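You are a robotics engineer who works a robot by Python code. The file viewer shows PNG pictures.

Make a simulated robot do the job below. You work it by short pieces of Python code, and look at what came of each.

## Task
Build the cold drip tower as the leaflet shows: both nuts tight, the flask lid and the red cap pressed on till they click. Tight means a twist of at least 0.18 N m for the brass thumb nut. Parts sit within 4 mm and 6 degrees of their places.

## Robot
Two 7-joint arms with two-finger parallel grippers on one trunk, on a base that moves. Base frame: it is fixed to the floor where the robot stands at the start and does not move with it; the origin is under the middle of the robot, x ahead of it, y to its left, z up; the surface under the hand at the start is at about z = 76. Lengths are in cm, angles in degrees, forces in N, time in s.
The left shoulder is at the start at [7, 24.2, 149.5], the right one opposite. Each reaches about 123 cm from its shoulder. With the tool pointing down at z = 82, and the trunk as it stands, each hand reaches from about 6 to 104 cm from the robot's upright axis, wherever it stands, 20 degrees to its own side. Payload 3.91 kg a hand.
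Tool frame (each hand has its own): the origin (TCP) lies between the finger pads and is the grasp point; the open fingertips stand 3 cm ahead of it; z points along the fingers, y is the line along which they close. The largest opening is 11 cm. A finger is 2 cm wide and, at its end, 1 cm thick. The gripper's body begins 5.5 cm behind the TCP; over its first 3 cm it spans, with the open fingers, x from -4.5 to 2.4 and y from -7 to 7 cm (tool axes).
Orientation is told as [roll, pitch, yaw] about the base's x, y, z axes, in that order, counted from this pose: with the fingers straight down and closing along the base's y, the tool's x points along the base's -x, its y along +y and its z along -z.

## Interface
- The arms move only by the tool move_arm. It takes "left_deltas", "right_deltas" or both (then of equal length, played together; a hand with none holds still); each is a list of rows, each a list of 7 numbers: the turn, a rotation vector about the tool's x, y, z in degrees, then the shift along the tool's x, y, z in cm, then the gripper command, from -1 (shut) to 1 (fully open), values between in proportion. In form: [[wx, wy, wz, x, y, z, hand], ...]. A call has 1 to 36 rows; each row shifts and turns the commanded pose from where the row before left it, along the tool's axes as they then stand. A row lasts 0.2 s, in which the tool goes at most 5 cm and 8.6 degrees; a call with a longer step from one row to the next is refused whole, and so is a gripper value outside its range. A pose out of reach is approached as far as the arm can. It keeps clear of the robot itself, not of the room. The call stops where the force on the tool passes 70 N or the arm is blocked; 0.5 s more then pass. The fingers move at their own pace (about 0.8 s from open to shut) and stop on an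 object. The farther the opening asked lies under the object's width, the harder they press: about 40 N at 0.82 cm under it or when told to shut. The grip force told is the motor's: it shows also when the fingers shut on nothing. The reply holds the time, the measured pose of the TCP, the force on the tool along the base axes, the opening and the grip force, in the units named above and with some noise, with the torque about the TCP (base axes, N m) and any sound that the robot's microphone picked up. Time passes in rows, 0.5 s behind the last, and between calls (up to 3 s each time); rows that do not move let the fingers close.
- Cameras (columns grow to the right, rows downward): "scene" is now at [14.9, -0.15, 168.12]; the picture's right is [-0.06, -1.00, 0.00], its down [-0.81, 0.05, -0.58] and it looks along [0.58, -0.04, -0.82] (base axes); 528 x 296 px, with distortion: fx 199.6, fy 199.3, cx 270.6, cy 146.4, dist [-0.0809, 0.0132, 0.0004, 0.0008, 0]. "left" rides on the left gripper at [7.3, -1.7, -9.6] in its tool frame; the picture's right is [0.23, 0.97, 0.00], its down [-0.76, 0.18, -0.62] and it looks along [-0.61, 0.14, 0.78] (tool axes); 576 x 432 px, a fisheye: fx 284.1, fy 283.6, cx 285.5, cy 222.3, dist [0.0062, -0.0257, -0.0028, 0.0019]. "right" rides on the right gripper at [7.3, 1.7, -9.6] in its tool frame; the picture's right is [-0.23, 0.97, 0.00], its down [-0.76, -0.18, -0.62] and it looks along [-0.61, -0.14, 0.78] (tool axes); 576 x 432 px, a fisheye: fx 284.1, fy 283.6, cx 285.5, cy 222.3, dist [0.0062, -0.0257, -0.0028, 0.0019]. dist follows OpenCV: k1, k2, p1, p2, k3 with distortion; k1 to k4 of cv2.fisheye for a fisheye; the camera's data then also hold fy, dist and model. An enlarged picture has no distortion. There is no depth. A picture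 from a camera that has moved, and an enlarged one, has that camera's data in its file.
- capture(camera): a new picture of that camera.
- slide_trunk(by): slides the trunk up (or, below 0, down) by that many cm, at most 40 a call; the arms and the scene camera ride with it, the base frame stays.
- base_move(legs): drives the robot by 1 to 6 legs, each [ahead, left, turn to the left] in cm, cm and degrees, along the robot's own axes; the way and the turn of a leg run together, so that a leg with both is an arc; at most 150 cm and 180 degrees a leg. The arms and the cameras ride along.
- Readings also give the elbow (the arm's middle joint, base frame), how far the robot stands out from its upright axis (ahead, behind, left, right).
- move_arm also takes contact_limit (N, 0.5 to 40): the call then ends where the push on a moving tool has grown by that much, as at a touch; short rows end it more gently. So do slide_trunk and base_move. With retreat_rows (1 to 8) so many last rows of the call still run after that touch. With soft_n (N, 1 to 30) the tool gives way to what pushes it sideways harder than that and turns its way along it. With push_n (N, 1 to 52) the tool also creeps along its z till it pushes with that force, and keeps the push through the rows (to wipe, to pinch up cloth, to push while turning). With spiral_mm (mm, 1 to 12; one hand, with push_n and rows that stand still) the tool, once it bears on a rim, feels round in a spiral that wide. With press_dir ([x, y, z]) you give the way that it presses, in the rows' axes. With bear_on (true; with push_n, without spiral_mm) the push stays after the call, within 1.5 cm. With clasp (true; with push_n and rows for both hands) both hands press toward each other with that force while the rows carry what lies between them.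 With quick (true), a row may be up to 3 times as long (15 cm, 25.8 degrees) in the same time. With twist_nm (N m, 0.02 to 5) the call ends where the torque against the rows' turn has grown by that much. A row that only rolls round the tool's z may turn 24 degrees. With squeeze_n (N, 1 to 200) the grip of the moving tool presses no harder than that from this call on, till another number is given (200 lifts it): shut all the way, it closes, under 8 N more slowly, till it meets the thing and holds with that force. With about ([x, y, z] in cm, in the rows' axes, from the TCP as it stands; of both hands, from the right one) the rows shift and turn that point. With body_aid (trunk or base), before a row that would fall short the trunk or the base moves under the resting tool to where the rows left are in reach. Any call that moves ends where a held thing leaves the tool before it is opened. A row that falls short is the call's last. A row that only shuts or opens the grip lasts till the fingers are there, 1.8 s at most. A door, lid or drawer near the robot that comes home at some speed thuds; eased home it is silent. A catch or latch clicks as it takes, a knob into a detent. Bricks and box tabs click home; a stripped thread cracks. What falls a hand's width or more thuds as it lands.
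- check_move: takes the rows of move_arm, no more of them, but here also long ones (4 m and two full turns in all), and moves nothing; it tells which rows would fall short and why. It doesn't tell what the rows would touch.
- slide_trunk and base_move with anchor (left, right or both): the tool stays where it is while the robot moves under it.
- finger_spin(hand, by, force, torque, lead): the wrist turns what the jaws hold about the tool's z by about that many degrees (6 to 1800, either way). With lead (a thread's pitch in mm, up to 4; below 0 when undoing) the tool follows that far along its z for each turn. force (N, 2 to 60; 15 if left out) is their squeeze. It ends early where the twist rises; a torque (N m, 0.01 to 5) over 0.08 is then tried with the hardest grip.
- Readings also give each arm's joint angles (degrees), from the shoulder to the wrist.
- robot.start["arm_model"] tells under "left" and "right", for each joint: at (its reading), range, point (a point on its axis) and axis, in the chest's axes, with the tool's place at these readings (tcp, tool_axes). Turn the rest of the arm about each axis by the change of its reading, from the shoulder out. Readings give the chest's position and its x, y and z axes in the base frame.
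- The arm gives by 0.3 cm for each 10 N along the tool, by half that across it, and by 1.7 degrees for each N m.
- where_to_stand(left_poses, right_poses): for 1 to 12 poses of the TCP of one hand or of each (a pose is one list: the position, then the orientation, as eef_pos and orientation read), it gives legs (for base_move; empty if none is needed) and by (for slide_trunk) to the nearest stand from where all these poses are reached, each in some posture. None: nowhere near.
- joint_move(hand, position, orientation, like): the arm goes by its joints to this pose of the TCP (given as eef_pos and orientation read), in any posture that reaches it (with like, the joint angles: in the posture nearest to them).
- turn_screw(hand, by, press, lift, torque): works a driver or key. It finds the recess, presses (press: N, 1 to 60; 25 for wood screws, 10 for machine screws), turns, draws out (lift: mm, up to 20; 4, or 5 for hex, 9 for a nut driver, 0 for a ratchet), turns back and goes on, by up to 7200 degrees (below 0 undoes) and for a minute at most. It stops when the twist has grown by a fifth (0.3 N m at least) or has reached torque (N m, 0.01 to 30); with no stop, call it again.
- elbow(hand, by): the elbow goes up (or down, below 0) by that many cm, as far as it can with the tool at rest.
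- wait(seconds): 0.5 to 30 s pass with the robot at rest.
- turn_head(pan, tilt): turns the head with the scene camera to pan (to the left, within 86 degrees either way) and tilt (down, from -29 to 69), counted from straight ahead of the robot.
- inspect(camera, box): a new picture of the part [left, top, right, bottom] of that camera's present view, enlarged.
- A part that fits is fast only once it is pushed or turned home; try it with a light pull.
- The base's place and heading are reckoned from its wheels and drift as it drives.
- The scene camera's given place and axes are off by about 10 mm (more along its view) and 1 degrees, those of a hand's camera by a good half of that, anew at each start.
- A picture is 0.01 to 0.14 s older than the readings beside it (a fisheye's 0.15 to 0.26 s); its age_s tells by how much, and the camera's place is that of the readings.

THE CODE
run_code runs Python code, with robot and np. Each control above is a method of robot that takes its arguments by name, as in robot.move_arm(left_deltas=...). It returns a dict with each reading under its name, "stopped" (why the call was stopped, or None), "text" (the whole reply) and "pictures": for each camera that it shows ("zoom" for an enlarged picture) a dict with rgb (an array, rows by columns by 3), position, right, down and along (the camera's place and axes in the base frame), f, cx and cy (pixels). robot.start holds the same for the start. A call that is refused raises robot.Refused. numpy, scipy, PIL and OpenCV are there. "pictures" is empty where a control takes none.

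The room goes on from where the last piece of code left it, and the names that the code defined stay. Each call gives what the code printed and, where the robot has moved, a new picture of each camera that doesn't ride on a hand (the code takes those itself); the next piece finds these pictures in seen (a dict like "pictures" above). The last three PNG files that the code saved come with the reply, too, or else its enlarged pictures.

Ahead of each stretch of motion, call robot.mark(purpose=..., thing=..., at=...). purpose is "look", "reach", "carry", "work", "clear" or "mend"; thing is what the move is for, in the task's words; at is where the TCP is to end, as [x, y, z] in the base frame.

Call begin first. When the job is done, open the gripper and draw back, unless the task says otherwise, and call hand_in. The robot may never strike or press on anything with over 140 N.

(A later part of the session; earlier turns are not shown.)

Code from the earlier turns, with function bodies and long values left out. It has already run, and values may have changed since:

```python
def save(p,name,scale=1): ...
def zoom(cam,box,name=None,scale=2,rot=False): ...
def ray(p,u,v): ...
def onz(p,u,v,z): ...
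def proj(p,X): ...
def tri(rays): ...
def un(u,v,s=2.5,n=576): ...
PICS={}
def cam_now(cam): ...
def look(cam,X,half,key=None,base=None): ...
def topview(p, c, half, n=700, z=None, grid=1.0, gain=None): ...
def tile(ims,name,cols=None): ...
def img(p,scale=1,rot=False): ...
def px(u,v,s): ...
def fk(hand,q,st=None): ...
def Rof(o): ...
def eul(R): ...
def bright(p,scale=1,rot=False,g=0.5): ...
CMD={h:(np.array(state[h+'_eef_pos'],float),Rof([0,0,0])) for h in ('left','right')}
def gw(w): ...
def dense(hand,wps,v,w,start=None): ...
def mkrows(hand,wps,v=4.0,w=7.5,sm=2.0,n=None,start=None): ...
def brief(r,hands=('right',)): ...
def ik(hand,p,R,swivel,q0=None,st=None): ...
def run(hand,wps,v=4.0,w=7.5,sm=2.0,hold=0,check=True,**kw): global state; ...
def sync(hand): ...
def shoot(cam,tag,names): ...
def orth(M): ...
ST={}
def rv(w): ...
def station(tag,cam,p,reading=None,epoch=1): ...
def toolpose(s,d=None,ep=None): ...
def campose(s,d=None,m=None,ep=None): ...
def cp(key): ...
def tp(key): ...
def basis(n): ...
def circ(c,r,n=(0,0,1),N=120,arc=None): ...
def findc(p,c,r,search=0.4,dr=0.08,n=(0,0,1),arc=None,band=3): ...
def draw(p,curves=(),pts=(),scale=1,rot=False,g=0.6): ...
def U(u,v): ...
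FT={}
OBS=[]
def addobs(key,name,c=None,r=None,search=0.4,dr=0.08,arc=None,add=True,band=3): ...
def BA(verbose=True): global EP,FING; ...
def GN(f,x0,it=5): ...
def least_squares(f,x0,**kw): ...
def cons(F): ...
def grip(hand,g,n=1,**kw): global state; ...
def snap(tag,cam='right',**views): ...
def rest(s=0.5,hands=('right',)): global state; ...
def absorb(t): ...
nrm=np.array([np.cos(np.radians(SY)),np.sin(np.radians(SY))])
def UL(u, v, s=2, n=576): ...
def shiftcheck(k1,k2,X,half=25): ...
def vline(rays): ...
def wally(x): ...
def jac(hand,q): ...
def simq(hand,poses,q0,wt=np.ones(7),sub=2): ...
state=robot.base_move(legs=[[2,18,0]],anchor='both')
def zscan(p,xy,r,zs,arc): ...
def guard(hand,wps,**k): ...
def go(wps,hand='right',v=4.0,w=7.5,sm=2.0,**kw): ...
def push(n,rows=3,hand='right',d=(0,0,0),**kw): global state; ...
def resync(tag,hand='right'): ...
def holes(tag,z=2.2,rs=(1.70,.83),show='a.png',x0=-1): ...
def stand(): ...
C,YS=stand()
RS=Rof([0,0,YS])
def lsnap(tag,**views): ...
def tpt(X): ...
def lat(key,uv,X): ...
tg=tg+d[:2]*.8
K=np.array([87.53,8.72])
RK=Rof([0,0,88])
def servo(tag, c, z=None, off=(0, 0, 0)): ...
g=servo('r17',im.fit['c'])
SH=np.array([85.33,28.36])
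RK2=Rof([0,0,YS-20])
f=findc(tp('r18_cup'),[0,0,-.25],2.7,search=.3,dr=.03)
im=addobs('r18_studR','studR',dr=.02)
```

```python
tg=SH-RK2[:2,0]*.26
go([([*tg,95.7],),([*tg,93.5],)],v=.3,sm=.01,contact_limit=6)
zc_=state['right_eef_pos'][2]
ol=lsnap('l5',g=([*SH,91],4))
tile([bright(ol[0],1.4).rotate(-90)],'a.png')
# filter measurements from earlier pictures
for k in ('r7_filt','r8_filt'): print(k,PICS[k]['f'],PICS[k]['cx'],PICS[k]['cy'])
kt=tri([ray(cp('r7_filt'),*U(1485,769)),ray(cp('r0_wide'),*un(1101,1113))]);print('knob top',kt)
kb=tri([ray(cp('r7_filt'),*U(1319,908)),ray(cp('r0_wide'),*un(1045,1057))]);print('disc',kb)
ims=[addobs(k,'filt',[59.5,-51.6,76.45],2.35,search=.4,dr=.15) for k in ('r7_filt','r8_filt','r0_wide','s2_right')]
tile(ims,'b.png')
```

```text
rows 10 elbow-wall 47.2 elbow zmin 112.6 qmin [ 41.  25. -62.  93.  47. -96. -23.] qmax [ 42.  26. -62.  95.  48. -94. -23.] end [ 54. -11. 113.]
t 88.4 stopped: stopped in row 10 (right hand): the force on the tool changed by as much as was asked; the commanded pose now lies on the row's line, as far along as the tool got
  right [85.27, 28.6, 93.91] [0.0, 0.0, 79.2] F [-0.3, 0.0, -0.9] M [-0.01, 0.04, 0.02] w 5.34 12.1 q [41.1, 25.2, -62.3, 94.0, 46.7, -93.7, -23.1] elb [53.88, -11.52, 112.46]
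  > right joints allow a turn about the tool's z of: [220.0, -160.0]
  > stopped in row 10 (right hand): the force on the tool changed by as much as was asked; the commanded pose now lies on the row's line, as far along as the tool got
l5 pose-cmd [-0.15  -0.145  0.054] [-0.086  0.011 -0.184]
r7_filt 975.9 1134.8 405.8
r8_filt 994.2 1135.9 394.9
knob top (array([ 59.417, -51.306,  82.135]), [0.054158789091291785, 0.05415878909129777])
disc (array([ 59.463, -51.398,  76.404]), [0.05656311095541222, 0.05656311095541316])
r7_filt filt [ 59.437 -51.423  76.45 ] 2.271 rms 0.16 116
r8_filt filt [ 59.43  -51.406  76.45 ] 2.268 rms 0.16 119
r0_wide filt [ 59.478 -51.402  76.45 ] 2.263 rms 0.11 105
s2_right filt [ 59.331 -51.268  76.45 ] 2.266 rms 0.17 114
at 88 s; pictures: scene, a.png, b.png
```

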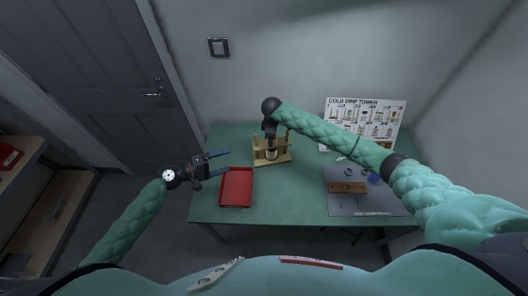

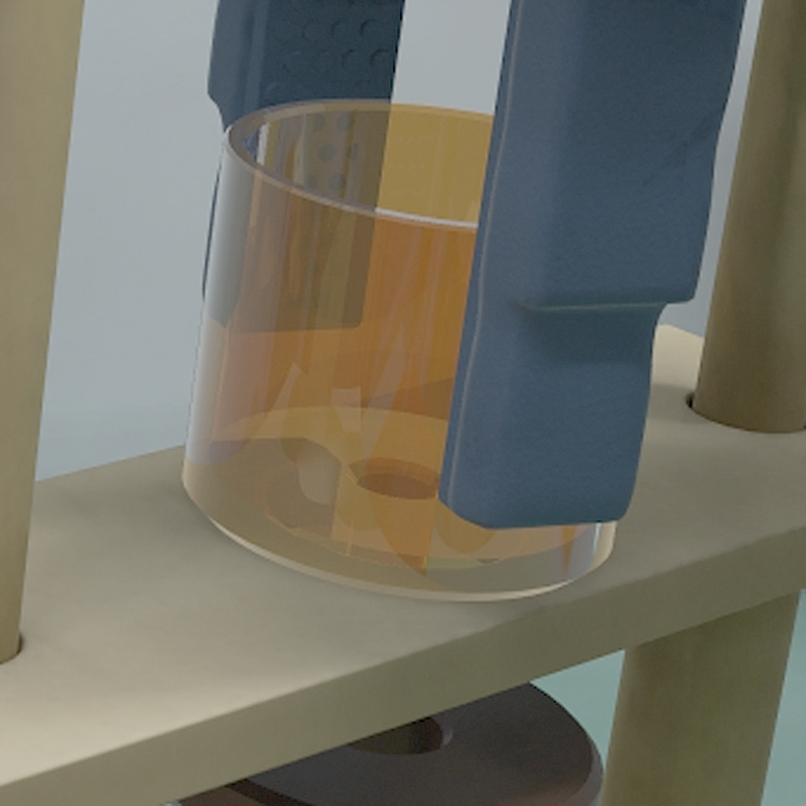

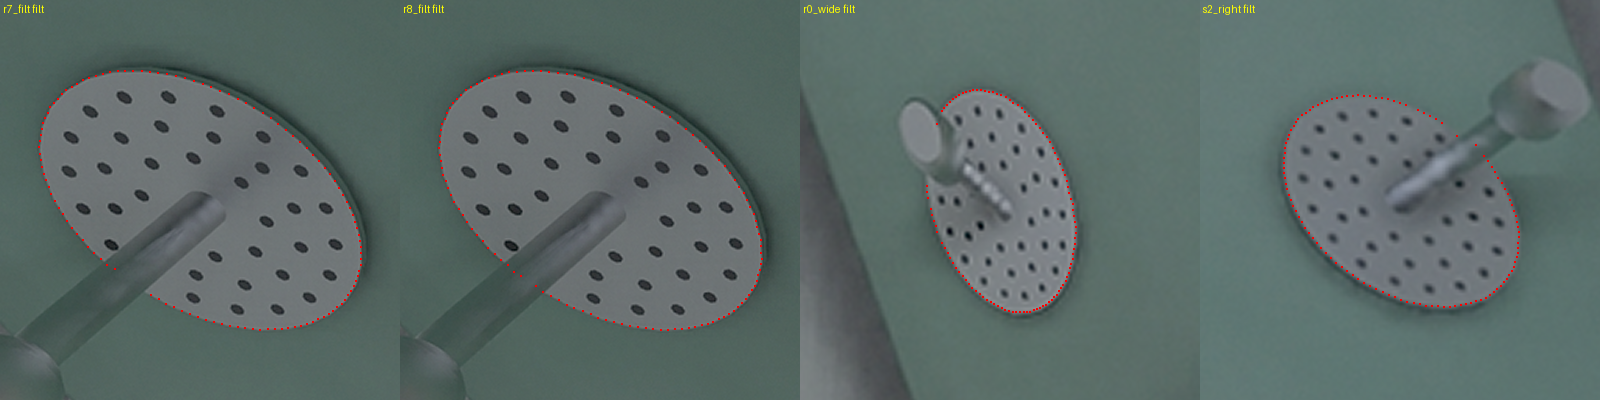

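```python
OBS[:]=[o for o in OBS if o[1]!='filt'];FT.pop('filt')
CMD['right']=(np.r_[tg,93.9],RK2)
robot.mark(purpose='clear',thing='amber cup',at=[80,26,102])
grip('right',gw(7.4))
o=snap('r19',cup=(tpt([0,0,0]),4),studR=(FT['studR'][:3],2))
i1=addobs('r19_cup','c',[*SH,94.17],2.7,search=.3,dr=.02,add=False);i2=addobs('r19_studR','studR',dr=.02)
CUP=i1.fit['c'][:2]-(i2.fit['c'][:2]-FT['studR'][:2]);print(CUP)
Fi=np.array([59.45,-51.4]);RF=Rof([0,0,-65])
robot.mark(purpose='reach',thing='filter',at=[*map(float,Fi),83.8])
go([([*tg,101],None,None,3),([78,24,104],[0,0,70],gw(7.4)),([66,-25,99],[0,0,-30],gw(4)),([*(Fi+[0,2]),93],RF),([*Fi,88.5],RF,None,2)],hold=2)
o=snap('r20',filt=([*Fi,79],4),knob=([*Fi,82],1.5),nut1=([66.8,-46.3,77.5],2.5),nut2=([62.2,-40.2,77.3],2.5),cap=([50.5,-47,77.5],3))
ims=[addobs('r20_filt','f',[*Fi,76.42],2.27,dr=.02,add=False),addobs('r20_knob','k',[*Fi,82.14],.45,search=.3,dr=.08,add=False)]
tile(ims,'a.png');tile([bright(p,1,True) for p in o]+[img(PICS['r20_full'],1,True)],'b.png',3)
```

```text
t 89.4 stopped: None
  right [85.27, 28.6, 93.91] [0.0, 0.1, 79.2] F [0.2, -0.8, -0.3] M [-0.01, -0.02, 0.01] w 7.47 0.1 q [41.1, 25.2, -62.3, 94.0, 46.7, -93.7, -23.2] elb [53.88, -11.52, 112.46]
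  > right joints allow a turn about the tool's z of: [220.0, -160.0]
r19 pose-cmd [-0.154 -0.057  0.125] [-0.148 -0.023  0.144]
r19_cup c [85.228 28.488 94.17 ] 2.739 rms 0.27 108
r19_studR studR [ 86.608  20.894 100.957] 0.313 rms 0.21 111
[85.112 28.565]
rows 29 elbow-wall 10.7 elbow zmin 112.9 qmin [ -31.   25.  -62.   83.   48. -104.  -23.] qmax [ 43.  91. -11. 119.  89. -47.  65.] end [ 19. -44. 138.]
Traceback (most recent call last):
  File "code51", line 11, in <module>
    go([([*tg,101],None,None,3),([78,24,104],[0,0,70],gw(7.4)),([66,-25,99],[0,0,-30],gw(4)),([*(Fi+[0,2]),93],RF),([*Fi,88.5],RF,None,2)],hold=2)
    ~~^^^^^^^^^^^^^^^^^^^^^^^^^^^^^^^^^^^^^^^^^^^^^^^^^^^^^^^^^^^^^^^^^^^^^^^^^^^^^^^^^^^^^^^^^^^^^^^^^^^^^^^^^^^^^^^^^^^^^^^^^^^^^^^^^^^^^^^^^^^^
  File "code35", line 8, in go
    assert guard(hand,wps,v=v,w=w,sm=sm)>11
           ^^^^^^^^^^^^^^^^^^^^^^^^^^^^^^^^
AssertionError
at 89 s; pictures: scene, 318_zoom.png, 319_zoom.png
```

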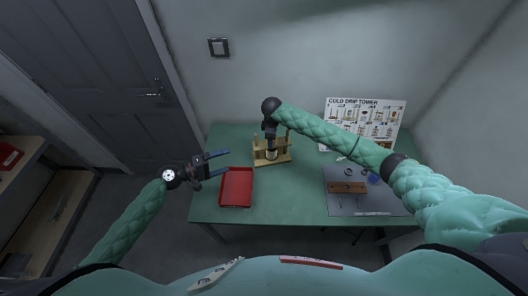

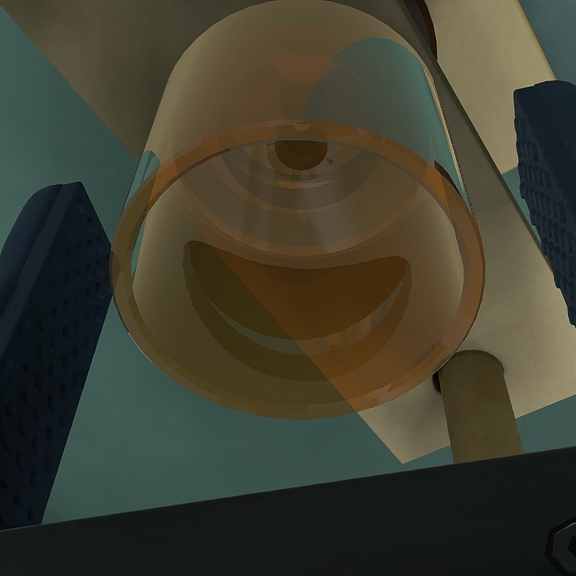

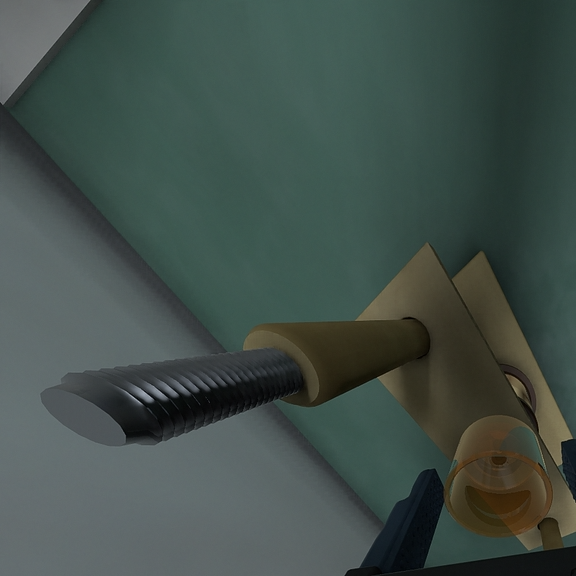

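```python
for yaw in (-65,-30,-5):
    RF=Rof([0,0,yaw])
    for mid in ([76,-22,100],[80,-25,100]):
        guard('right',[([*tg,101],None,None,3),([80,24,105],[0,0,72],gw(7.4)),(mid,[0,0,72+(yaw-72)*.55],gw(4)),([*(Fi+[2,2]),93],RF),([*Fi,88.5],RF,None,2)])
```

```text
rows 29 elbow-wall 11.0 elbow zmin 112.9 qmin [ -23.   25.  -62.   83.   48. -104.  -23.] qmax [ 43.  84. -13. 113.  84. -54.  63.] end [ 19. -45. 138.]
rows 30 elbow-wall 11.1 elbow zmin 112.9 qmin [ -24.   25.  -62.   83.   48. -104.  -23.] qmax [ 43.  83. -11. 111.  84. -55.  63.] end [ 19. -44. 138.]
rows 29 elbow-wall 10.9 elbow zmin 112.9 qmin [ -11.   25.  -62.   83.   48. -104.  -23.] qmax [ 43.  86. -27. 113.  88. -49.  29.] end [ 21. -45. 141.]
rows 30 elbow-wall 10.9 elbow zmin 112.9 qmin [ -12.   25.  -62.   83.   48. -104.  -23.] qmax [ 43.  86. -26. 111.  87. -50.  28.] end [ 21. -45. 141.]
rows 29 elbow-wall 10.9 elbow zmin 112.9 qmin [  -5.   25.  -62.   83.   48. -103.  -23.] qmax [ 43.  87. -33. 113.  88. -48.   5.] end [ 22. -45. 142.]
rows 30 elbow-wall 10.9 elbow zmin 112.9 qmin [  -6.   25.  -62.   83.   48. -103.  -23.] qmax [ 43.  87. -32. 111.  88. -48.   4.] end [ 22. -45. 142.]
at 89 s; pictures: none, as the robot has not moved
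```

```python
def go(wps,hand='right',v=4.0,w=7.5,sm=2.0,**kw):
    assert guard(hand,wps,v=v,w=w,sm=sm)>10.2
    return run(hand,wps,v=v,w=w,sm=sm,**kw)
RF=Rof([0,0,-65])
go([([*tg,101],None,None,3),([80,24,105],[0,0,72],gw(7.4)),([74,-22,100],[0,0,-5],gw(4)),([*(Fi+[1,2]),93],RF),([*Fi,88.5],RF,None,2)],hold=2)
o=snap('r20',filt=([*Fi,79],4),knob=([*Fi,82],1.5),nut1=([66.8,-46.3,77.5],2.5),nut2=([62.2,-40.2,77.3],2.5),cap=([50.5,-47,77.5],3))
ims=[addobs('r20_filt','f',[*Fi,76.42],2.27,dr=.02,add=False),addobs('r20_knob','k',[*Fi,82.14],.45,search=.3,dr=.08,add=False)]
tile(ims,'a.png');tile([bright(p,1,True) for p in o]+[img(PICS['r20_full'],1,True)],'b.png',3)
```

```text
rows 29 elbow-wall 10.8 elbow zmin 112.9 qmin [ -23.   25.  -62.   83.   48. -104.  -23.] qmax [ 43.  87. -16. 114.  87. -51.  63.] end [ 19. -45. 139.]
t 96.5 stopped: None
  right [59.71, -51.46, 88.61] [0.0, 0.1, -65.1] F [-0.2, 0.1, -1.4] M [0.03, 0.01, -0.02] w 4.14 0.0 q [-19.4, 78.9, -15.3, 83.3, 81.8, -54.3, 60.4] elb [19.49, -44.26, 137.4]
  > right joints allow a turn about the tool's z of: [110.0, -230.0]
r20 pose-cmd [ 0.257 -0.022  0.081] [ 0.14   0.076 -0.06 ]
r20_filt f [ 59.529 -51.377  76.42 ] 2.27 rms 0.22 106
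r20_knob k [ 59.518 -51.386  82.14 ] 0.526 rms 0.45 58
at 96 s; pictures: scene, a.png, b.png
```

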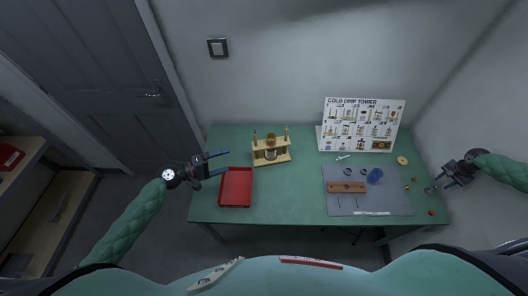

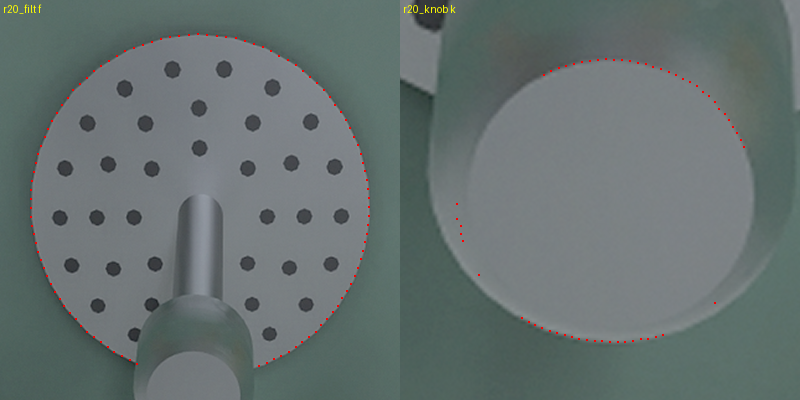

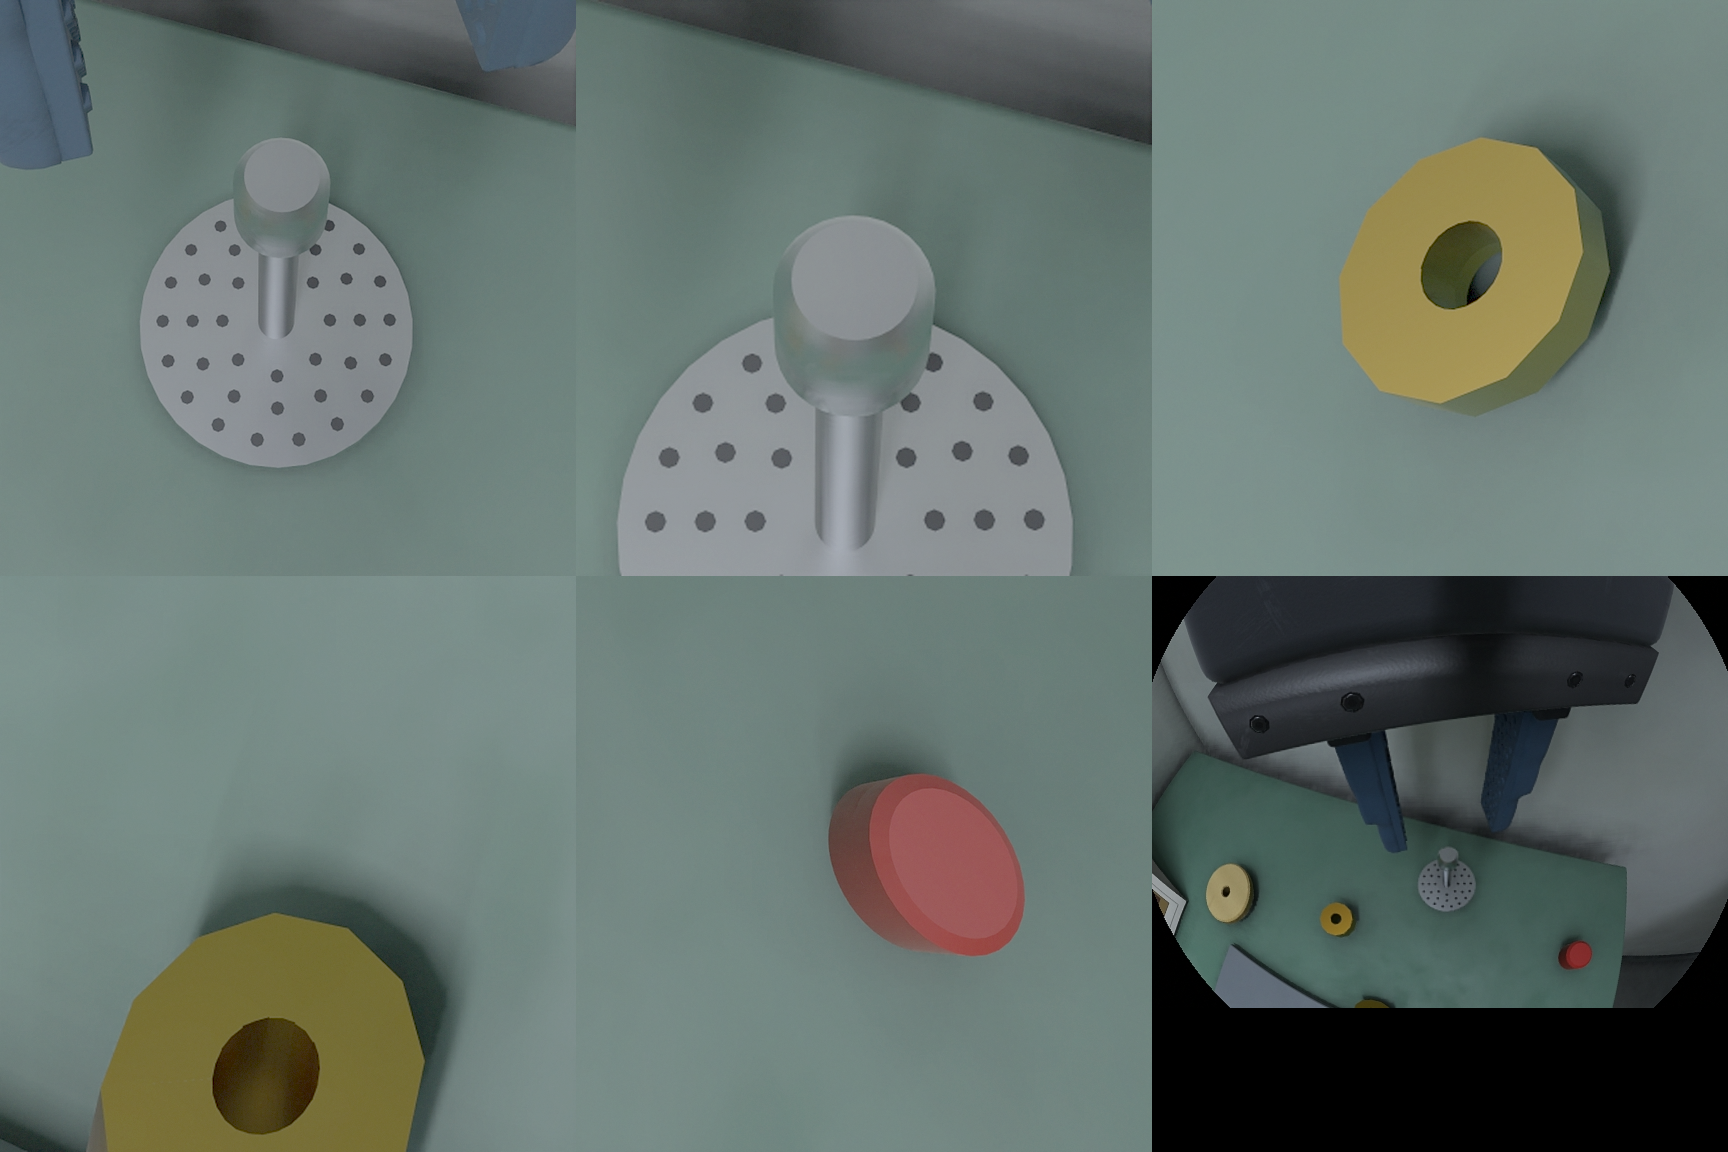

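```python
look('right',FT['tlid'][:3],4,'r20_tlid',cp('r20_full'));look('right',[62.2,-40.2,77.3],6,'r20_nut2w',cp('r20_full'))
g=servo('r20',ims[0].fit['c']);print(g)
go([([*g,83.8],RF,gw(3))],v=2,sm=1.5,hold=1)
assert abs(state['right_contact_force'][2])<3
o=snap('r21',nut1=([66.8,-46.3,77.5],2.5),cap=([49.8,-47,77.5],3))
grip('right',-1,squeeze_n=15)
OFF=np.array([.2,0]);CUP=np.array([85.22,28.45]);tg=CUP-OFF;RF2=Rof([0,0,20])
robot.mark(purpose='carry',thing='filter',at=[*map(float,CUP),97.5])
go([([*g,88],None,None,3),([64,-42,96],[0,0,-55]),([75,15,106],[0,0,10]),([78,26,106.5],RF2),([*tg,105.5],RF2,None,2.5),([*tg,103],RF2,None,1.2)],hold=2)
o=snap('r22',f=(tpt([0,0,6.5]),4.5),studR=(FT['studR'][:3],2))
f=findc(tp('r22_f'),[0,0,7.38],2.27,search=.5,dr=.03);print(f['c'],f['r'],f['n'])
f2=findc(tp('r22_f'),[0,0,ST['r22']['P'][2]-94.17],2.7,search=.5,dr=.03);print(f2['c'],f2['r'],f2['n'])
ol=lsnap('l5',g=([*SH,96],5))
tile([draw(tp('r22_f'),pts=[f['pts'],f2['pts']],scale=1.4,rot=True),bright(ol[0],1.4).rotate(-90)],'a.png')
```

```text
[ 59.271 -51.354]
rows 4 elbow-wall 11.3 elbow zmin 131.8 qmin [-18.  73. -18.  79.  77. -56.  58.] qmax [-14.  78. -16.  83.  81. -55.  60.] end [ 18. -43. 132.]
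t 98.1 stopped: None
  right [59.44, -51.35, 83.7] [-0.2, 0.0, -65.0] F [-1.4, 0.2, 0.7] M [0.03, -0.04, 0.01] w 2.93 0.0 q [-14.6, 73.0, -17.7, 79.1, 77.2, -55.4, 58.5] elb [19.27, -42.7, 132.22]
  > right joints allow a turn about the tool's z of: [210.0, -230.0]
r21 pose-cmd [ 0.159  0.008 -0.016] [-0.056  0.182 -0.018]
t 99.7 stopped: None
  right [59.5, -51.51, 83.68] [0.0, 0.2, -65.0] F [0.2, 0.2, 1.3] M [-0.04, 0.0, -0.02] w 1.19 13.4 q [-14.4, 72.8, -17.7, 78.8, 77.5, -55.6, 58.0] elb [19.05, -42.45, 131.99]
  > right joints allow a turn about the tool's z of: [210.0, -230.0]
rows 30 elbow-wall 10.6 elbow zmin 112.2 qmin [ -19.   23.  -55.   80.   47. -108.   35.] qmax [ 42.  82. -15. 119.  80. -55.  64.] end [ 54. -11. 113.]
t 106.8 stopped: None
  right [84.93, 28.4, 102.97] [-0.1, 0.1, 20.2] F [0.3, 0.6, -1.1] M [0.01, -0.02, 0.0] w 1.19 13.8 q [46.6, 27.5, -62.7, 100.6, 53.0, -99.2, 40.4] elb [57.19, -13.47, 116.47]
  > right joints allow a turn about the tool's z of: [150.0, -220.0]
r22 pose-cmd [-0.089 -0.043 -0.061] [-0.06   0.115  0.175]
[-0.215  0.013  7.38 ] 2.2760475298050937 69
[-0.258 -0.276  8.769] 2.67526056070168 79
l5 pose-cmd [-0.154 -0.114  0.051] [-0.063 -0.043 -0.133]
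at 107 s; pictures: scene, a.png
```

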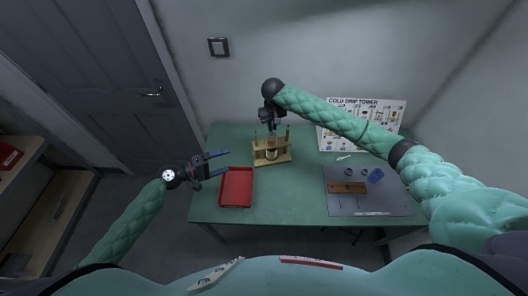

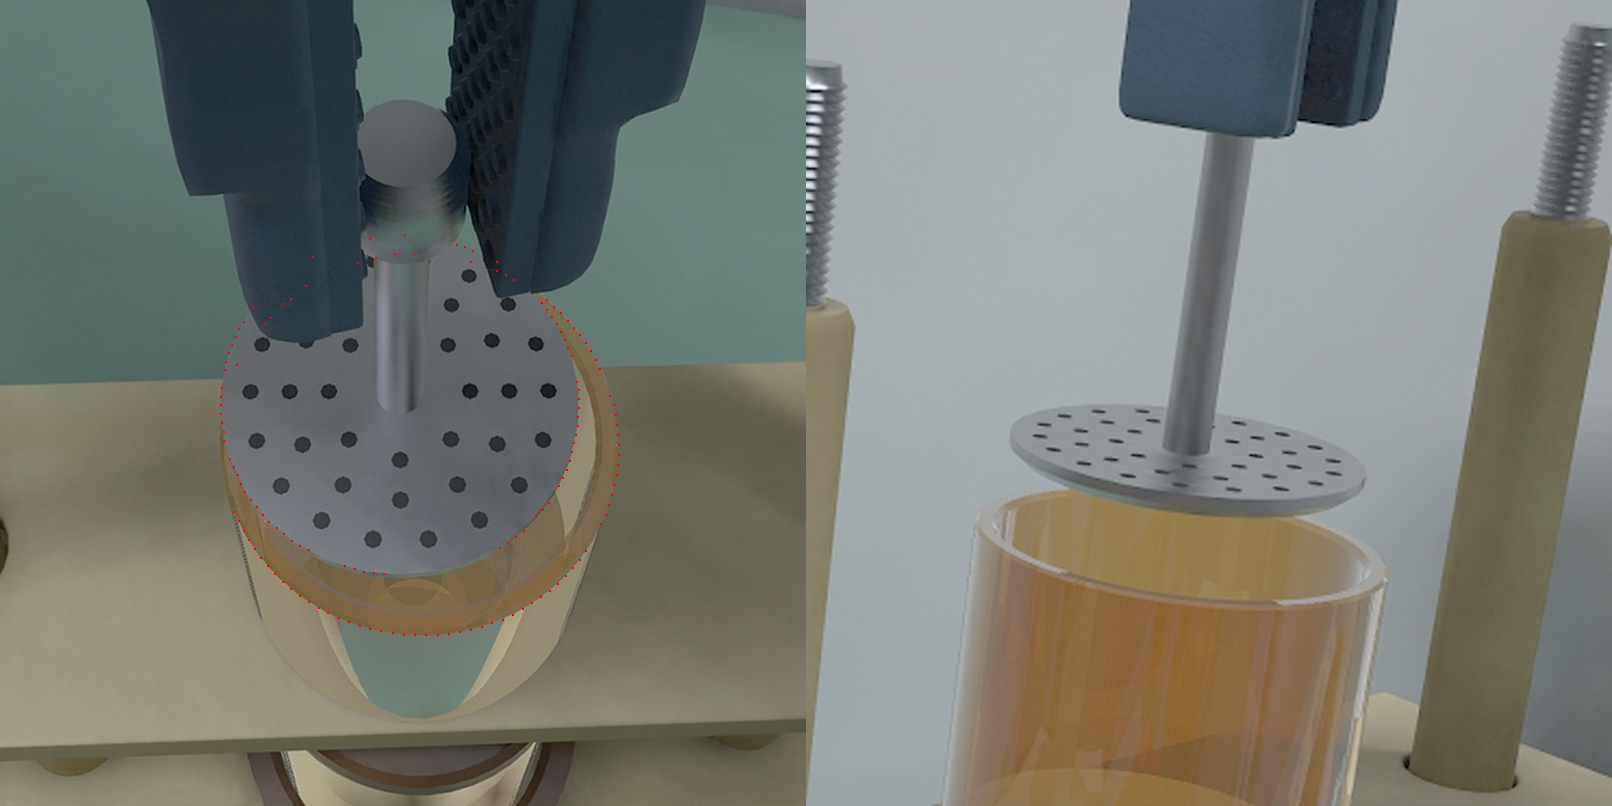

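```python
tg=tg+(RF2@[-.1,-.3,0])[:2]
go([([*tg,102.2],None,None,.3),([*tg,98.2],None,None,.5),([*tg,96.9],None,None,.25)],sm=.01,contact_limit=4)
ol=lsnap('l5',g=([*SH,93],5))
o=snap('r23',f=(tpt([0,0,6.5]),4.5))
tile([bright(o[0],1.4,True),draw(cp('l5_g'),scale=1.4,rot=-90)],'a.png')
```

```text
rows 17 elbow-wall 45.6 elbow zmin 114.9 qmin [ 44.  27. -64.  96.  51. -99.  38.] qmax [ 47.  27. -63. 100.  53. -95.  40.] end [ 55. -13. 115.]
t 110.5 stopped: stopped in row 16 (right hand): the force on the tool changed by as much as was asked; the commanded pose now lies on the row's line, as far along as the tool got
  right [85.08, 28.16, 97.63] [-0.1, 0.1, 20.2] F [-0.1, -0.4, 0.3] M [0.01, 0.0, 0.0] w 1.19 14.2 q [44.3, 27.0, -63.9, 97.1, 50.4, -95.2, 38.4] elb [55.91, -12.95, 115.03]
  > right joints allow a turn about the tool's z of: [170.0, -220.0]
  > stopped in row 16 (right hand): the force on the tool changed by as much as was asked; the commanded pose now lies on the row's line, as far along as the tool got
l5 pose-cmd [-0.134 -0.119  0.045] [-0.065 -0.038 -0.133]
r23 pose-cmd [-0.002  0.029  0.034] [ 0.075  0.098 -0.014]
at 110 s; pictures: scene, a.png
```

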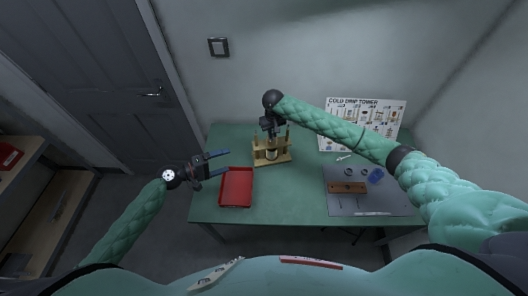

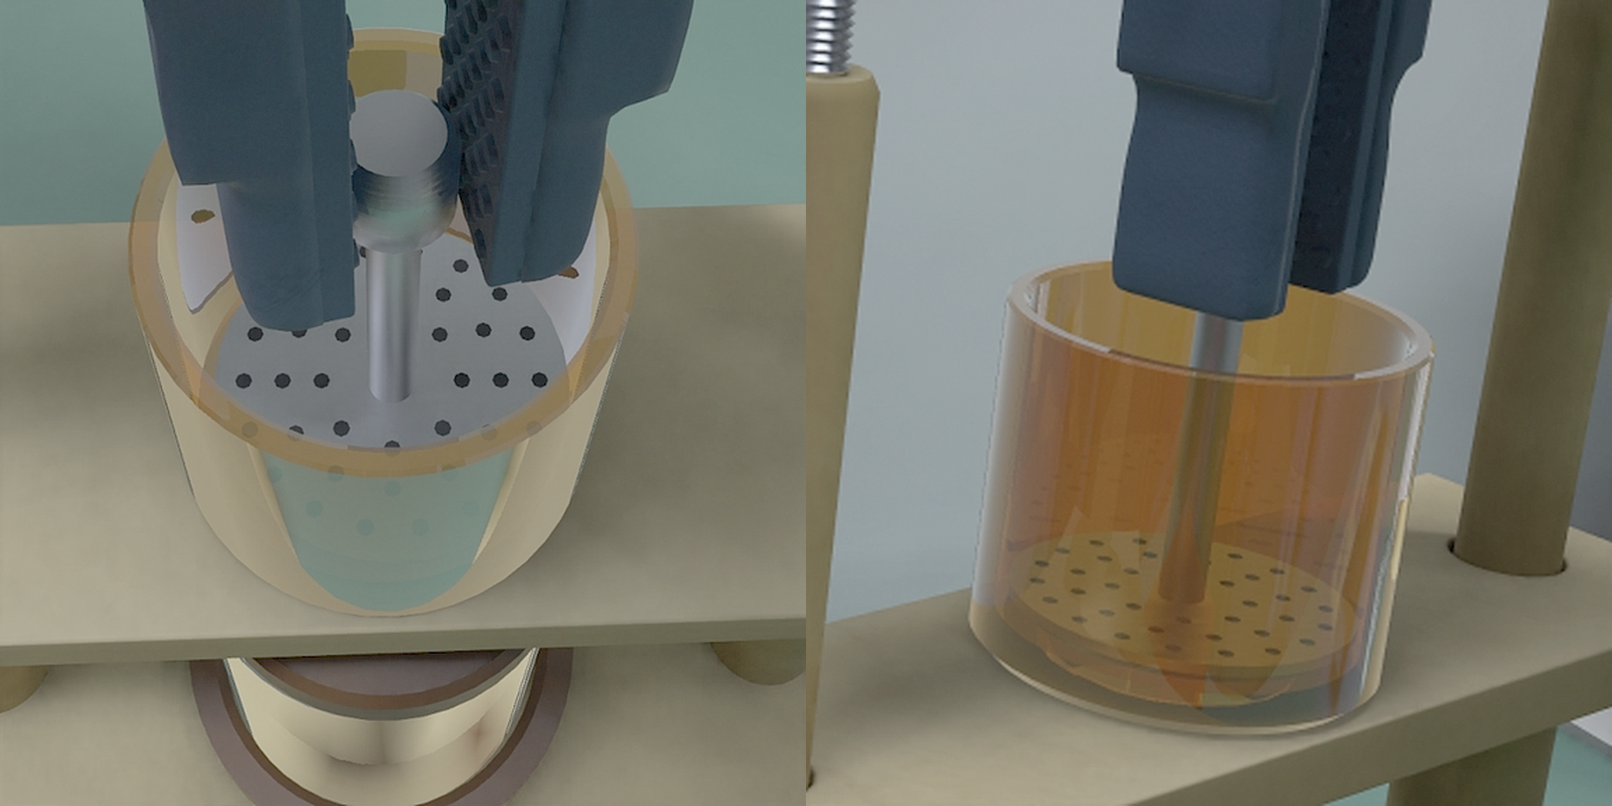

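```python
CMD['right']=(np.r_[85.08,28.17,97.62],Rof([-.05,.1,20.2]))
robot.mark(purpose='clear',thing='filter',at=[80,26,105])
grip('right',gw(3))
T_=FT['tpC'][:2].copy();u_=FT['tpL'][:2]-FT['tpR'][:2];YP=np.degrees(np.arctan2(u_[1],u_[0]));RP=Rof([0,0,YP]);gT=T_-RP[:2,0]*1.0
robot.mark(purpose='reach',thing='dark top plate',at=[*map(float,gT),80.85])
go([([85.08,28.17,103.5],None,None,3),([78,25,105],[0,0,28],gw(3.5)),([*(gT+[1,2]),91],RP,gw(7.6)),([*gT,86],RP,None,2.5)],hold=2)
o=snap('r24',C=(FT['tpC'][:3],4),R=(FT['tpR'][:3],2),L=(FT['tpL'][:3],2),tank=([67.6,-21.8,82],6),rod=([82.5,-11,77],7),ring3=(FT['ring3'][:3],3),ring1=(FT['ring1'][:3],3))
ims=[addobs('r24_'+k,'tp'+k,dr=.03) for k in 'CRL']+[addobs('r24_ring1','ring1',dr=.03)]
tile(ims,'a.png',4);tile([img(PICS['r24_full'],1,True),bright(o[3],1,True),bright(o[4],1,True)],'b.png')
```

```text
t 111.0 stopped: None
  right [85.22, 28.26, 97.57] [-0.2, 0.2, 20.2] F [-0.6, -0.4, -0.2] M [0.0, -0.01, 0.03] w 2.97 0.0 q [44.3, 27.0, -63.9, 97.0, 50.4, -95.2, 38.3] elb [56.11, -13.07, 115.0]
  > right joints allow a turn about the tool's z of: [170.0, -220.0]
rows 17 elbow-wall 17.5 elbow zmin 115.3 qmin [  32.   27.  -73.   97.   51. -101.  -34.] qmax [ 46.  67. -62. 118.  56. -65.  39.] end [ 33. -40. 129.]
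t 115.6 stopped: None
  right [64.52, -6.53, 85.88] [-0.1, -0.2, 85.0] F [0.4, 0.4, -0.5] M [0.01, 0.01, -0.01] w 7.61 0.0 q [31.3, 65.8, -73.4, 112.4, 52.3, -64.9, -33.5] elb [34.07, -39.01, 128.36]
  > right joints allow a turn about the tool's z of: [280.0, -140.0]
r24 pose-cmd [ 0.081  0.04  -0.102] [ 0.115 -0.077 -0.28 ]
r24_C tpC [64.439 -7.342 78.718] 1.317 rms 0.52 87
r24_R tpR [ 63.835 -14.863  78.723] 0.491 rms 0.48 63
r24_L tpL [65.044  0.137 78.722] 0.481 rms 0.26 112
r24_ring1 ring1 [ 73.492 -11.123  78.402] 1.681 rms 0.09 120
at 116 s; pictures: scene, a.png, b.png
```

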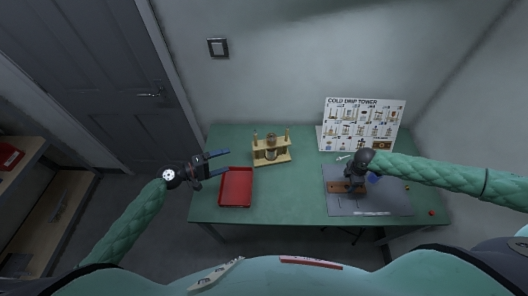

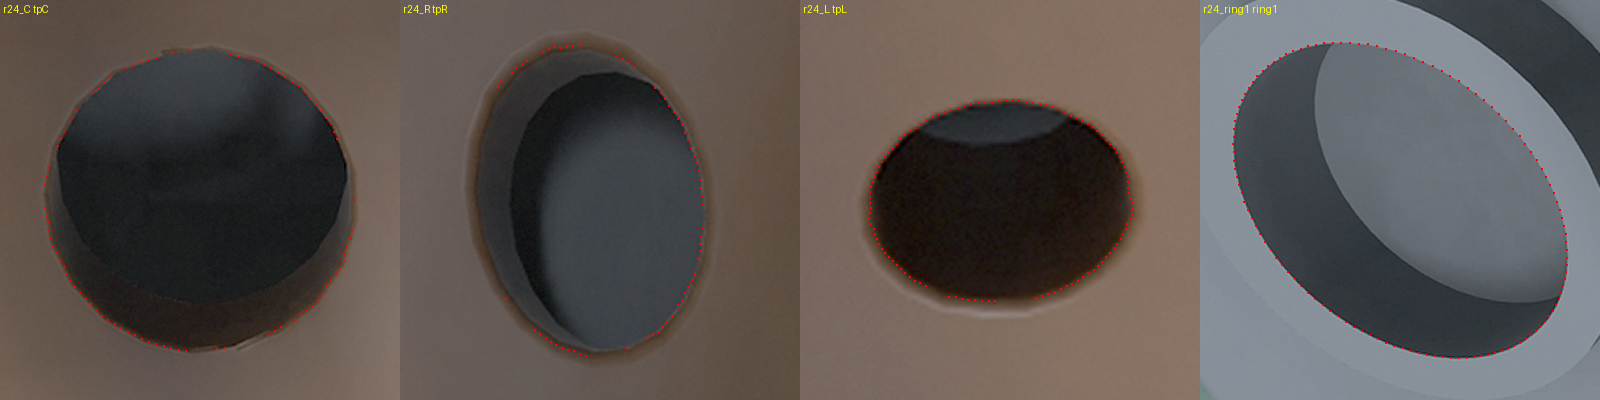

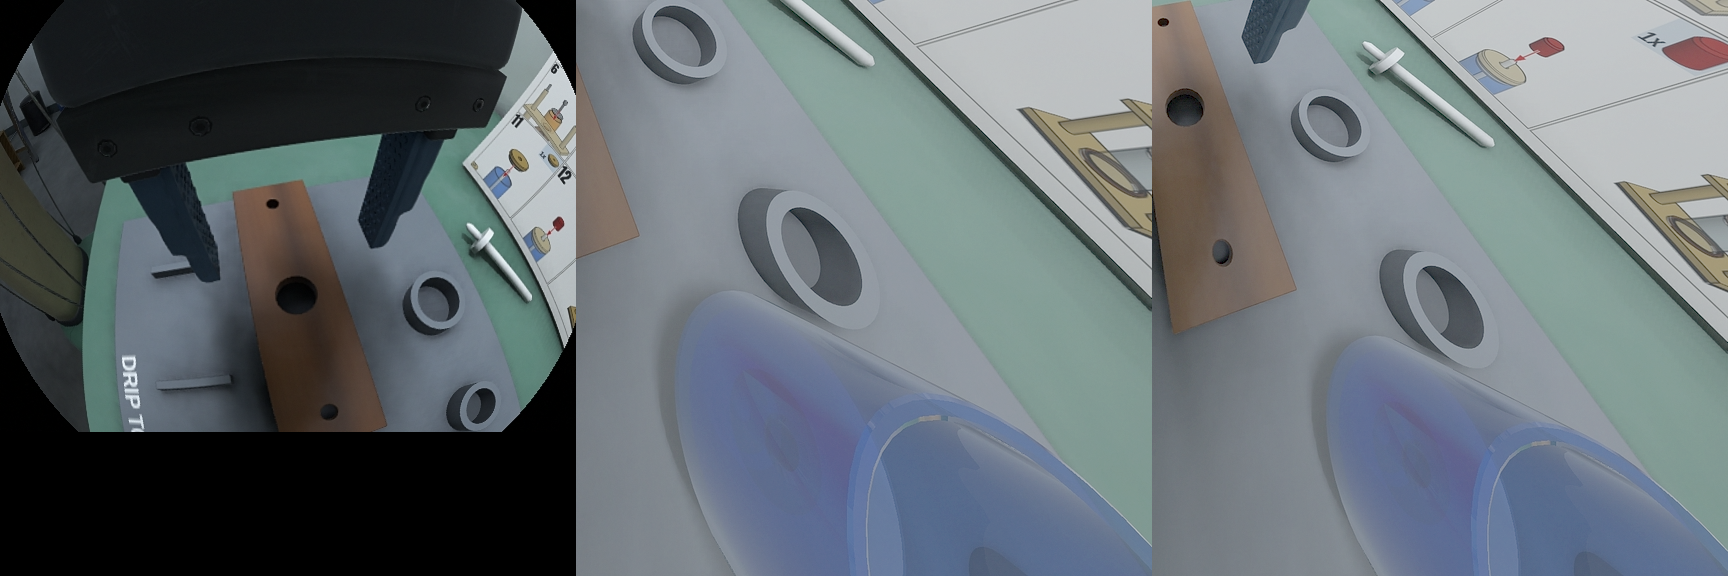

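```python
g=servo('r24',ims[0].fit['c'],off=(1,0,0));print(g)
CMD['right']=(CMD['right'][0],Rof([-.05,-.1,YP-.25]))
go([([*g,80.9],RP)],v=1.7,sm=1.5,hold=1)
assert abs(state['right_contact_force'][2])<3
grip('right',-1,squeeze_n=35)
C,YS=stand();RS=Rof([0,0,YS]);tg=C-RS[:2,0]*1.0-[.05,0]
robot.mark(purpose='carry',thing='dark top plate',at=[*map(float,tg),101.4])
go([([*g,86],None,None,3),([69,3,102],),([*(tg-6*nrm+[0,-3]),108],RS),([*tg,108],RS,None,3),([*tg,104.7],RS,None,1.5)],hold=2)
o=snap('r25',C=(tpt([1,0,2.1]),3),R=(tpt([8.5,0,2.1]),2),L=(tpt([-6.5,0,2.1]),2))
H=holes('r25',2.15,rs=(1.31,.48),x0=1,show=None)
im=addobs('r25_R','studR',dr=.02,add=False)
ol=lsnap('l5',L=([*FT['studL'][:2],101.5],3),R=([*FT['studR'][:2],101.5],3),w=([*C,98],12))
tile([draw(tp('r25_R'),pts=[H['R']['pts'],im.fit['pts']],rot=True),draw(tp('r25_C'),pts=[H['C']['pts']],rot=True),draw(tp('r25_L'),pts=[H['L']['pts']],rot=True)]+[bright(p,g=.7).rotate(-90) for p in ol],'a.png',3)
```

```text
[64.445 -6.386]
rows 5 elbow-wall 17.9 elbow zmin 125.5 qmin [ 30.  63. -75. 107.  51. -65. -35.] qmax [ 31.  65. -74. 112.  53. -63. -34.] end [ 34. -38. 125.]
t 117.0 stopped: None
  right [64.54, -6.27, 80.87] [0.1, -0.2, 85.6] F [-0.3, 0.5, -0.3] M [-0.01, 0.01, 0.01] w 7.61 0.0 q [29.5, 62.7, -74.3, 107.3, 50.5, -62.0, -34.9] elb [34.5, -37.7, 125.55]
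  > right joints allow a turn about the tool's z of: [280.0, -150.0]
t 118.7 stopped: None
  right [64.52, -6.23, 80.92] [0.0, -0.1, 85.6] F [0.4, 0.2, 0.4] M [0.02, -0.02, 0.01] w 5.75 31.6 q [29.4, 62.8, -74.3, 107.4, 50.3, -62.1, -34.8] elb [34.5, -37.7, 125.55]
  > right joints allow a turn about the tool's z of: [280.0, -150.0]
rows 20 elbow-wall 18.0 elbow zmin 122.2 qmin [ 30.  29. -74. 100.  51. -97. -35.] qmax [ 56.  65. -69. 122.  62. -63. -27.] end [ 60. -15. 122.]
t 123.8 stopped: None
  right [85.0, 29.48, 104.72] [-0.2, 0.0, 99.0] F [-0.3, -0.6, 0.3] M [0.02, 0.0, 0.02] w 5.75 31.6 q [54.8, 29.3, -72.1, 101.2, 59.6, -94.2, -33.4] elb [60.65, -14.86, 122.05]
  > right joints allow a turn about the tool's z of: [220.0, -140.0]
r25 pose-cmd [-0.159  0.152  0.069] [-0.002 -0.184  0.029]
C [1.142 0.003 2.15 ] 1.311 0.47 80
R [8.649 0.05  2.15 ] 0.476 0.38 115
L [-6.339 -0.034  2.15 ] 0.494 0.49 93
r25_R studR [ 86.412  20.775 100.957] 0.298 rms 0.25 118
l5 pose-cmd [-0.124 -0.134  0.076] [-0.064 -0.042 -0.184]
at 124 s; pictures: scene, a.png
```

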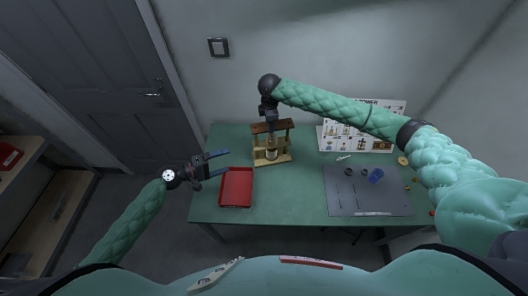

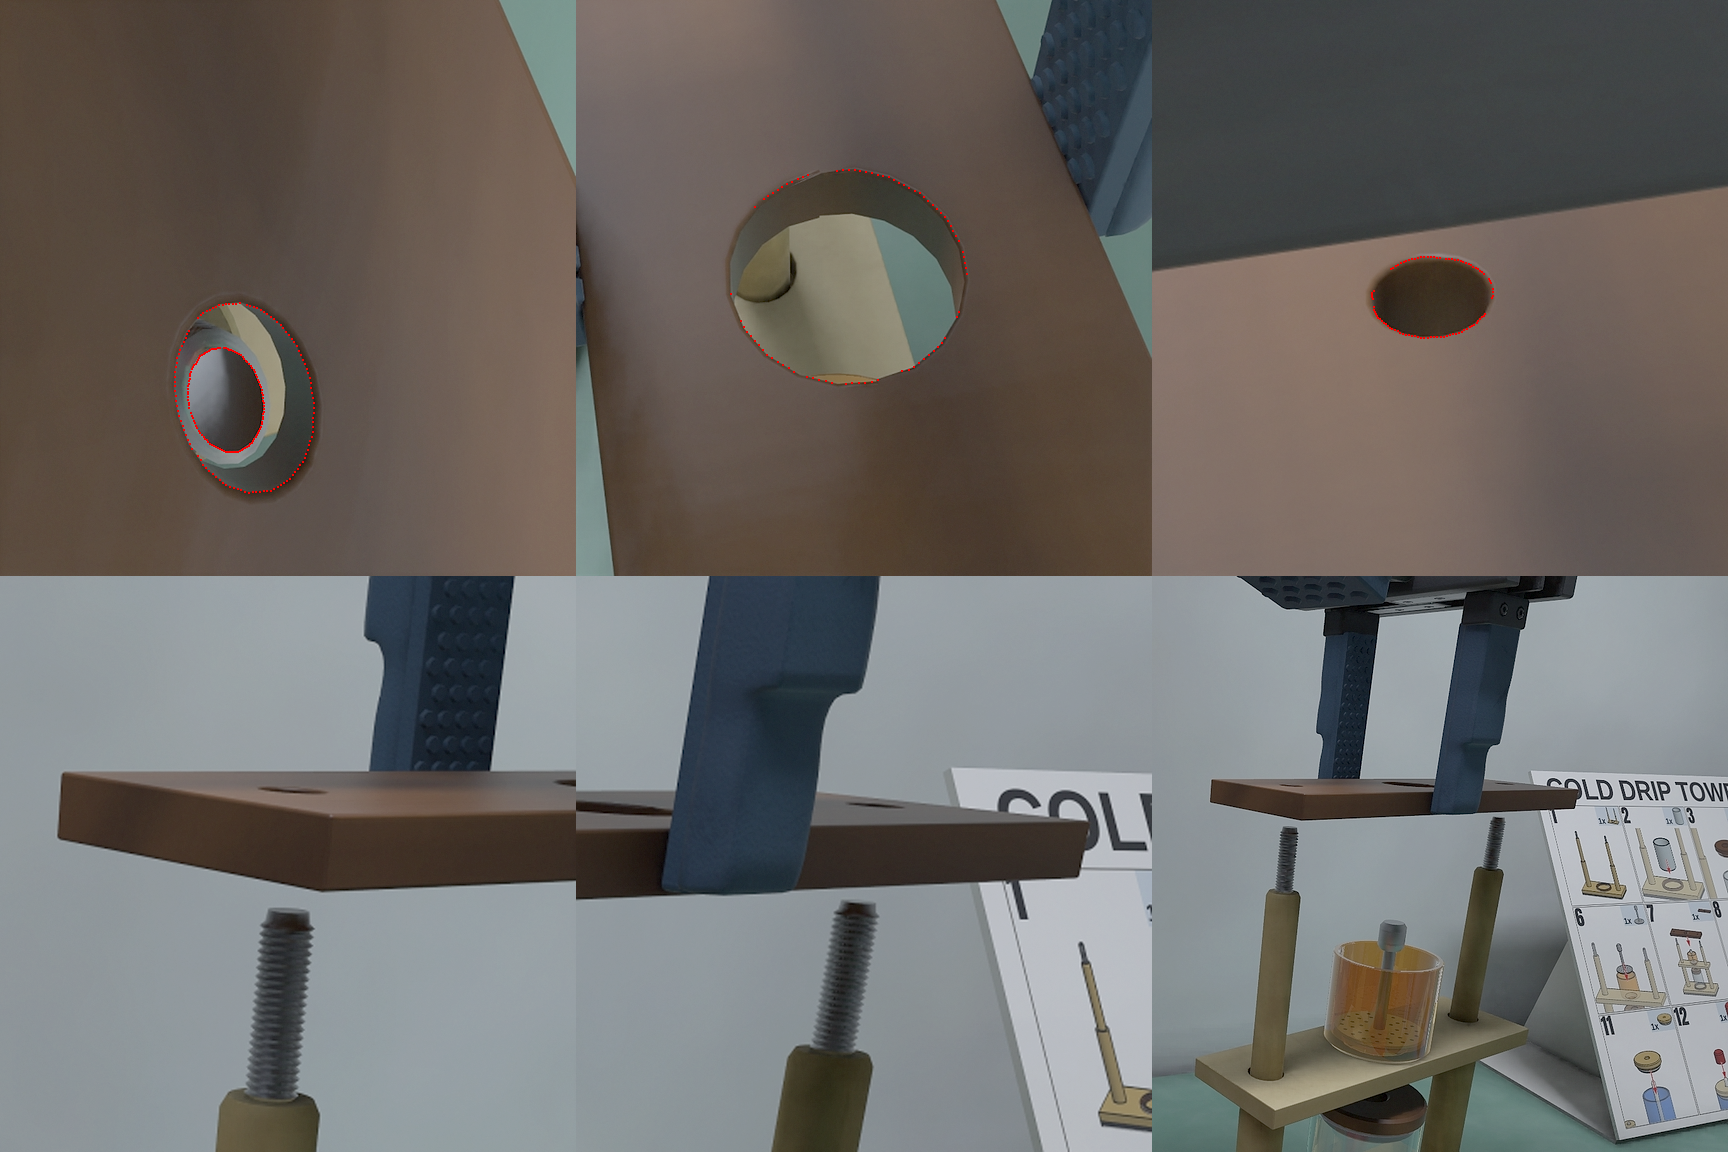

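```python
P,R=toolpose(ST['r25']);hR=P+R@H['R']['c'];hL=P+R@H['L']['c']
d=im.fit['c']-hR;yw=np.degrees(np.arctan2(*(hL-hR)[[1,0]]));print('stud-hole',d,'yaw',yw,YS)
print('left view L',lat('l5_L',UL(289,912-576,1),FT['studL'][:3])-lat('l5_L',UL(294,790-576,1),FT['studL'][:3]))
print('left view R',lat('l5_R',UL(858-576,903-576,1),FT['studR'][:3])-lat('l5_R',UL(872-576,804-576,1),FT['studR'][:3]))
dy=(YS-yw)*.7;RS2=rv([0,0,dy])@RS
tg=tg+d[:2]-((RS2-RS)@H['R']['c'])[:2];print(tg)
go([([*tg,104.2],RS2,None,.25),([*tg,103.2],None,None,.25),([*tg,100.9],None,None,.33)],sm=.01,contact_limit=7)
ol=lsnap('l5',L=([*FT['studL'][:2],100],3),R=([*FT['studR'][:2],100],3),w=([*C,98],12))
tile([bright(p,g=.7).rotate(-90) for p in ol],'a.png',3)
```

```text
stud-hole [ 0.141 -0.191 -1.666] yaw 98.74177900242863 99.0343061810113
left view L [-0.055 -0.08  -1.749]
left view R [-0.046 -0.04  -1.784]
[85.22  29.168]
rows 14 elbow-wall 44.7 elbow zmin 121.0 qmin [ 53.  29. -73.  99.  58. -95. -35.] qmax [ 55.  29. -72. 101.  60. -92. -34.] end [ 60. -15. 121.]
t 125.6 stopped: stopped in row 6 (right hand): the force on the tool changed by as much as was asked; the commanded pose now lies on the row's line, as far along as the tool got
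  right [85.06, 29.28, 104.05] [-0.1, 0.0, 99.5] F [0.5, 0.8, 1.7] M [0.09, 0.03, 0.0] w 5.75 31.6 q [54.6, 29.3, -72.3, 100.6, 59.5, -93.8, -34.3] elb [60.75, -14.96, 122.18]
  > right joints allow a turn about the tool's z of: [230.0, -140.0]
  > stopped in row 6 (right hand): the force on the tool changed by as much as was asked; the commanded pose now lies on the row's line, as far along as the tool got
l5 pose-cmd [-0.099 -0.134  0.075] [-0.066 -0.037 -0.183]
at 126 s; pictures: scene, a.png
```

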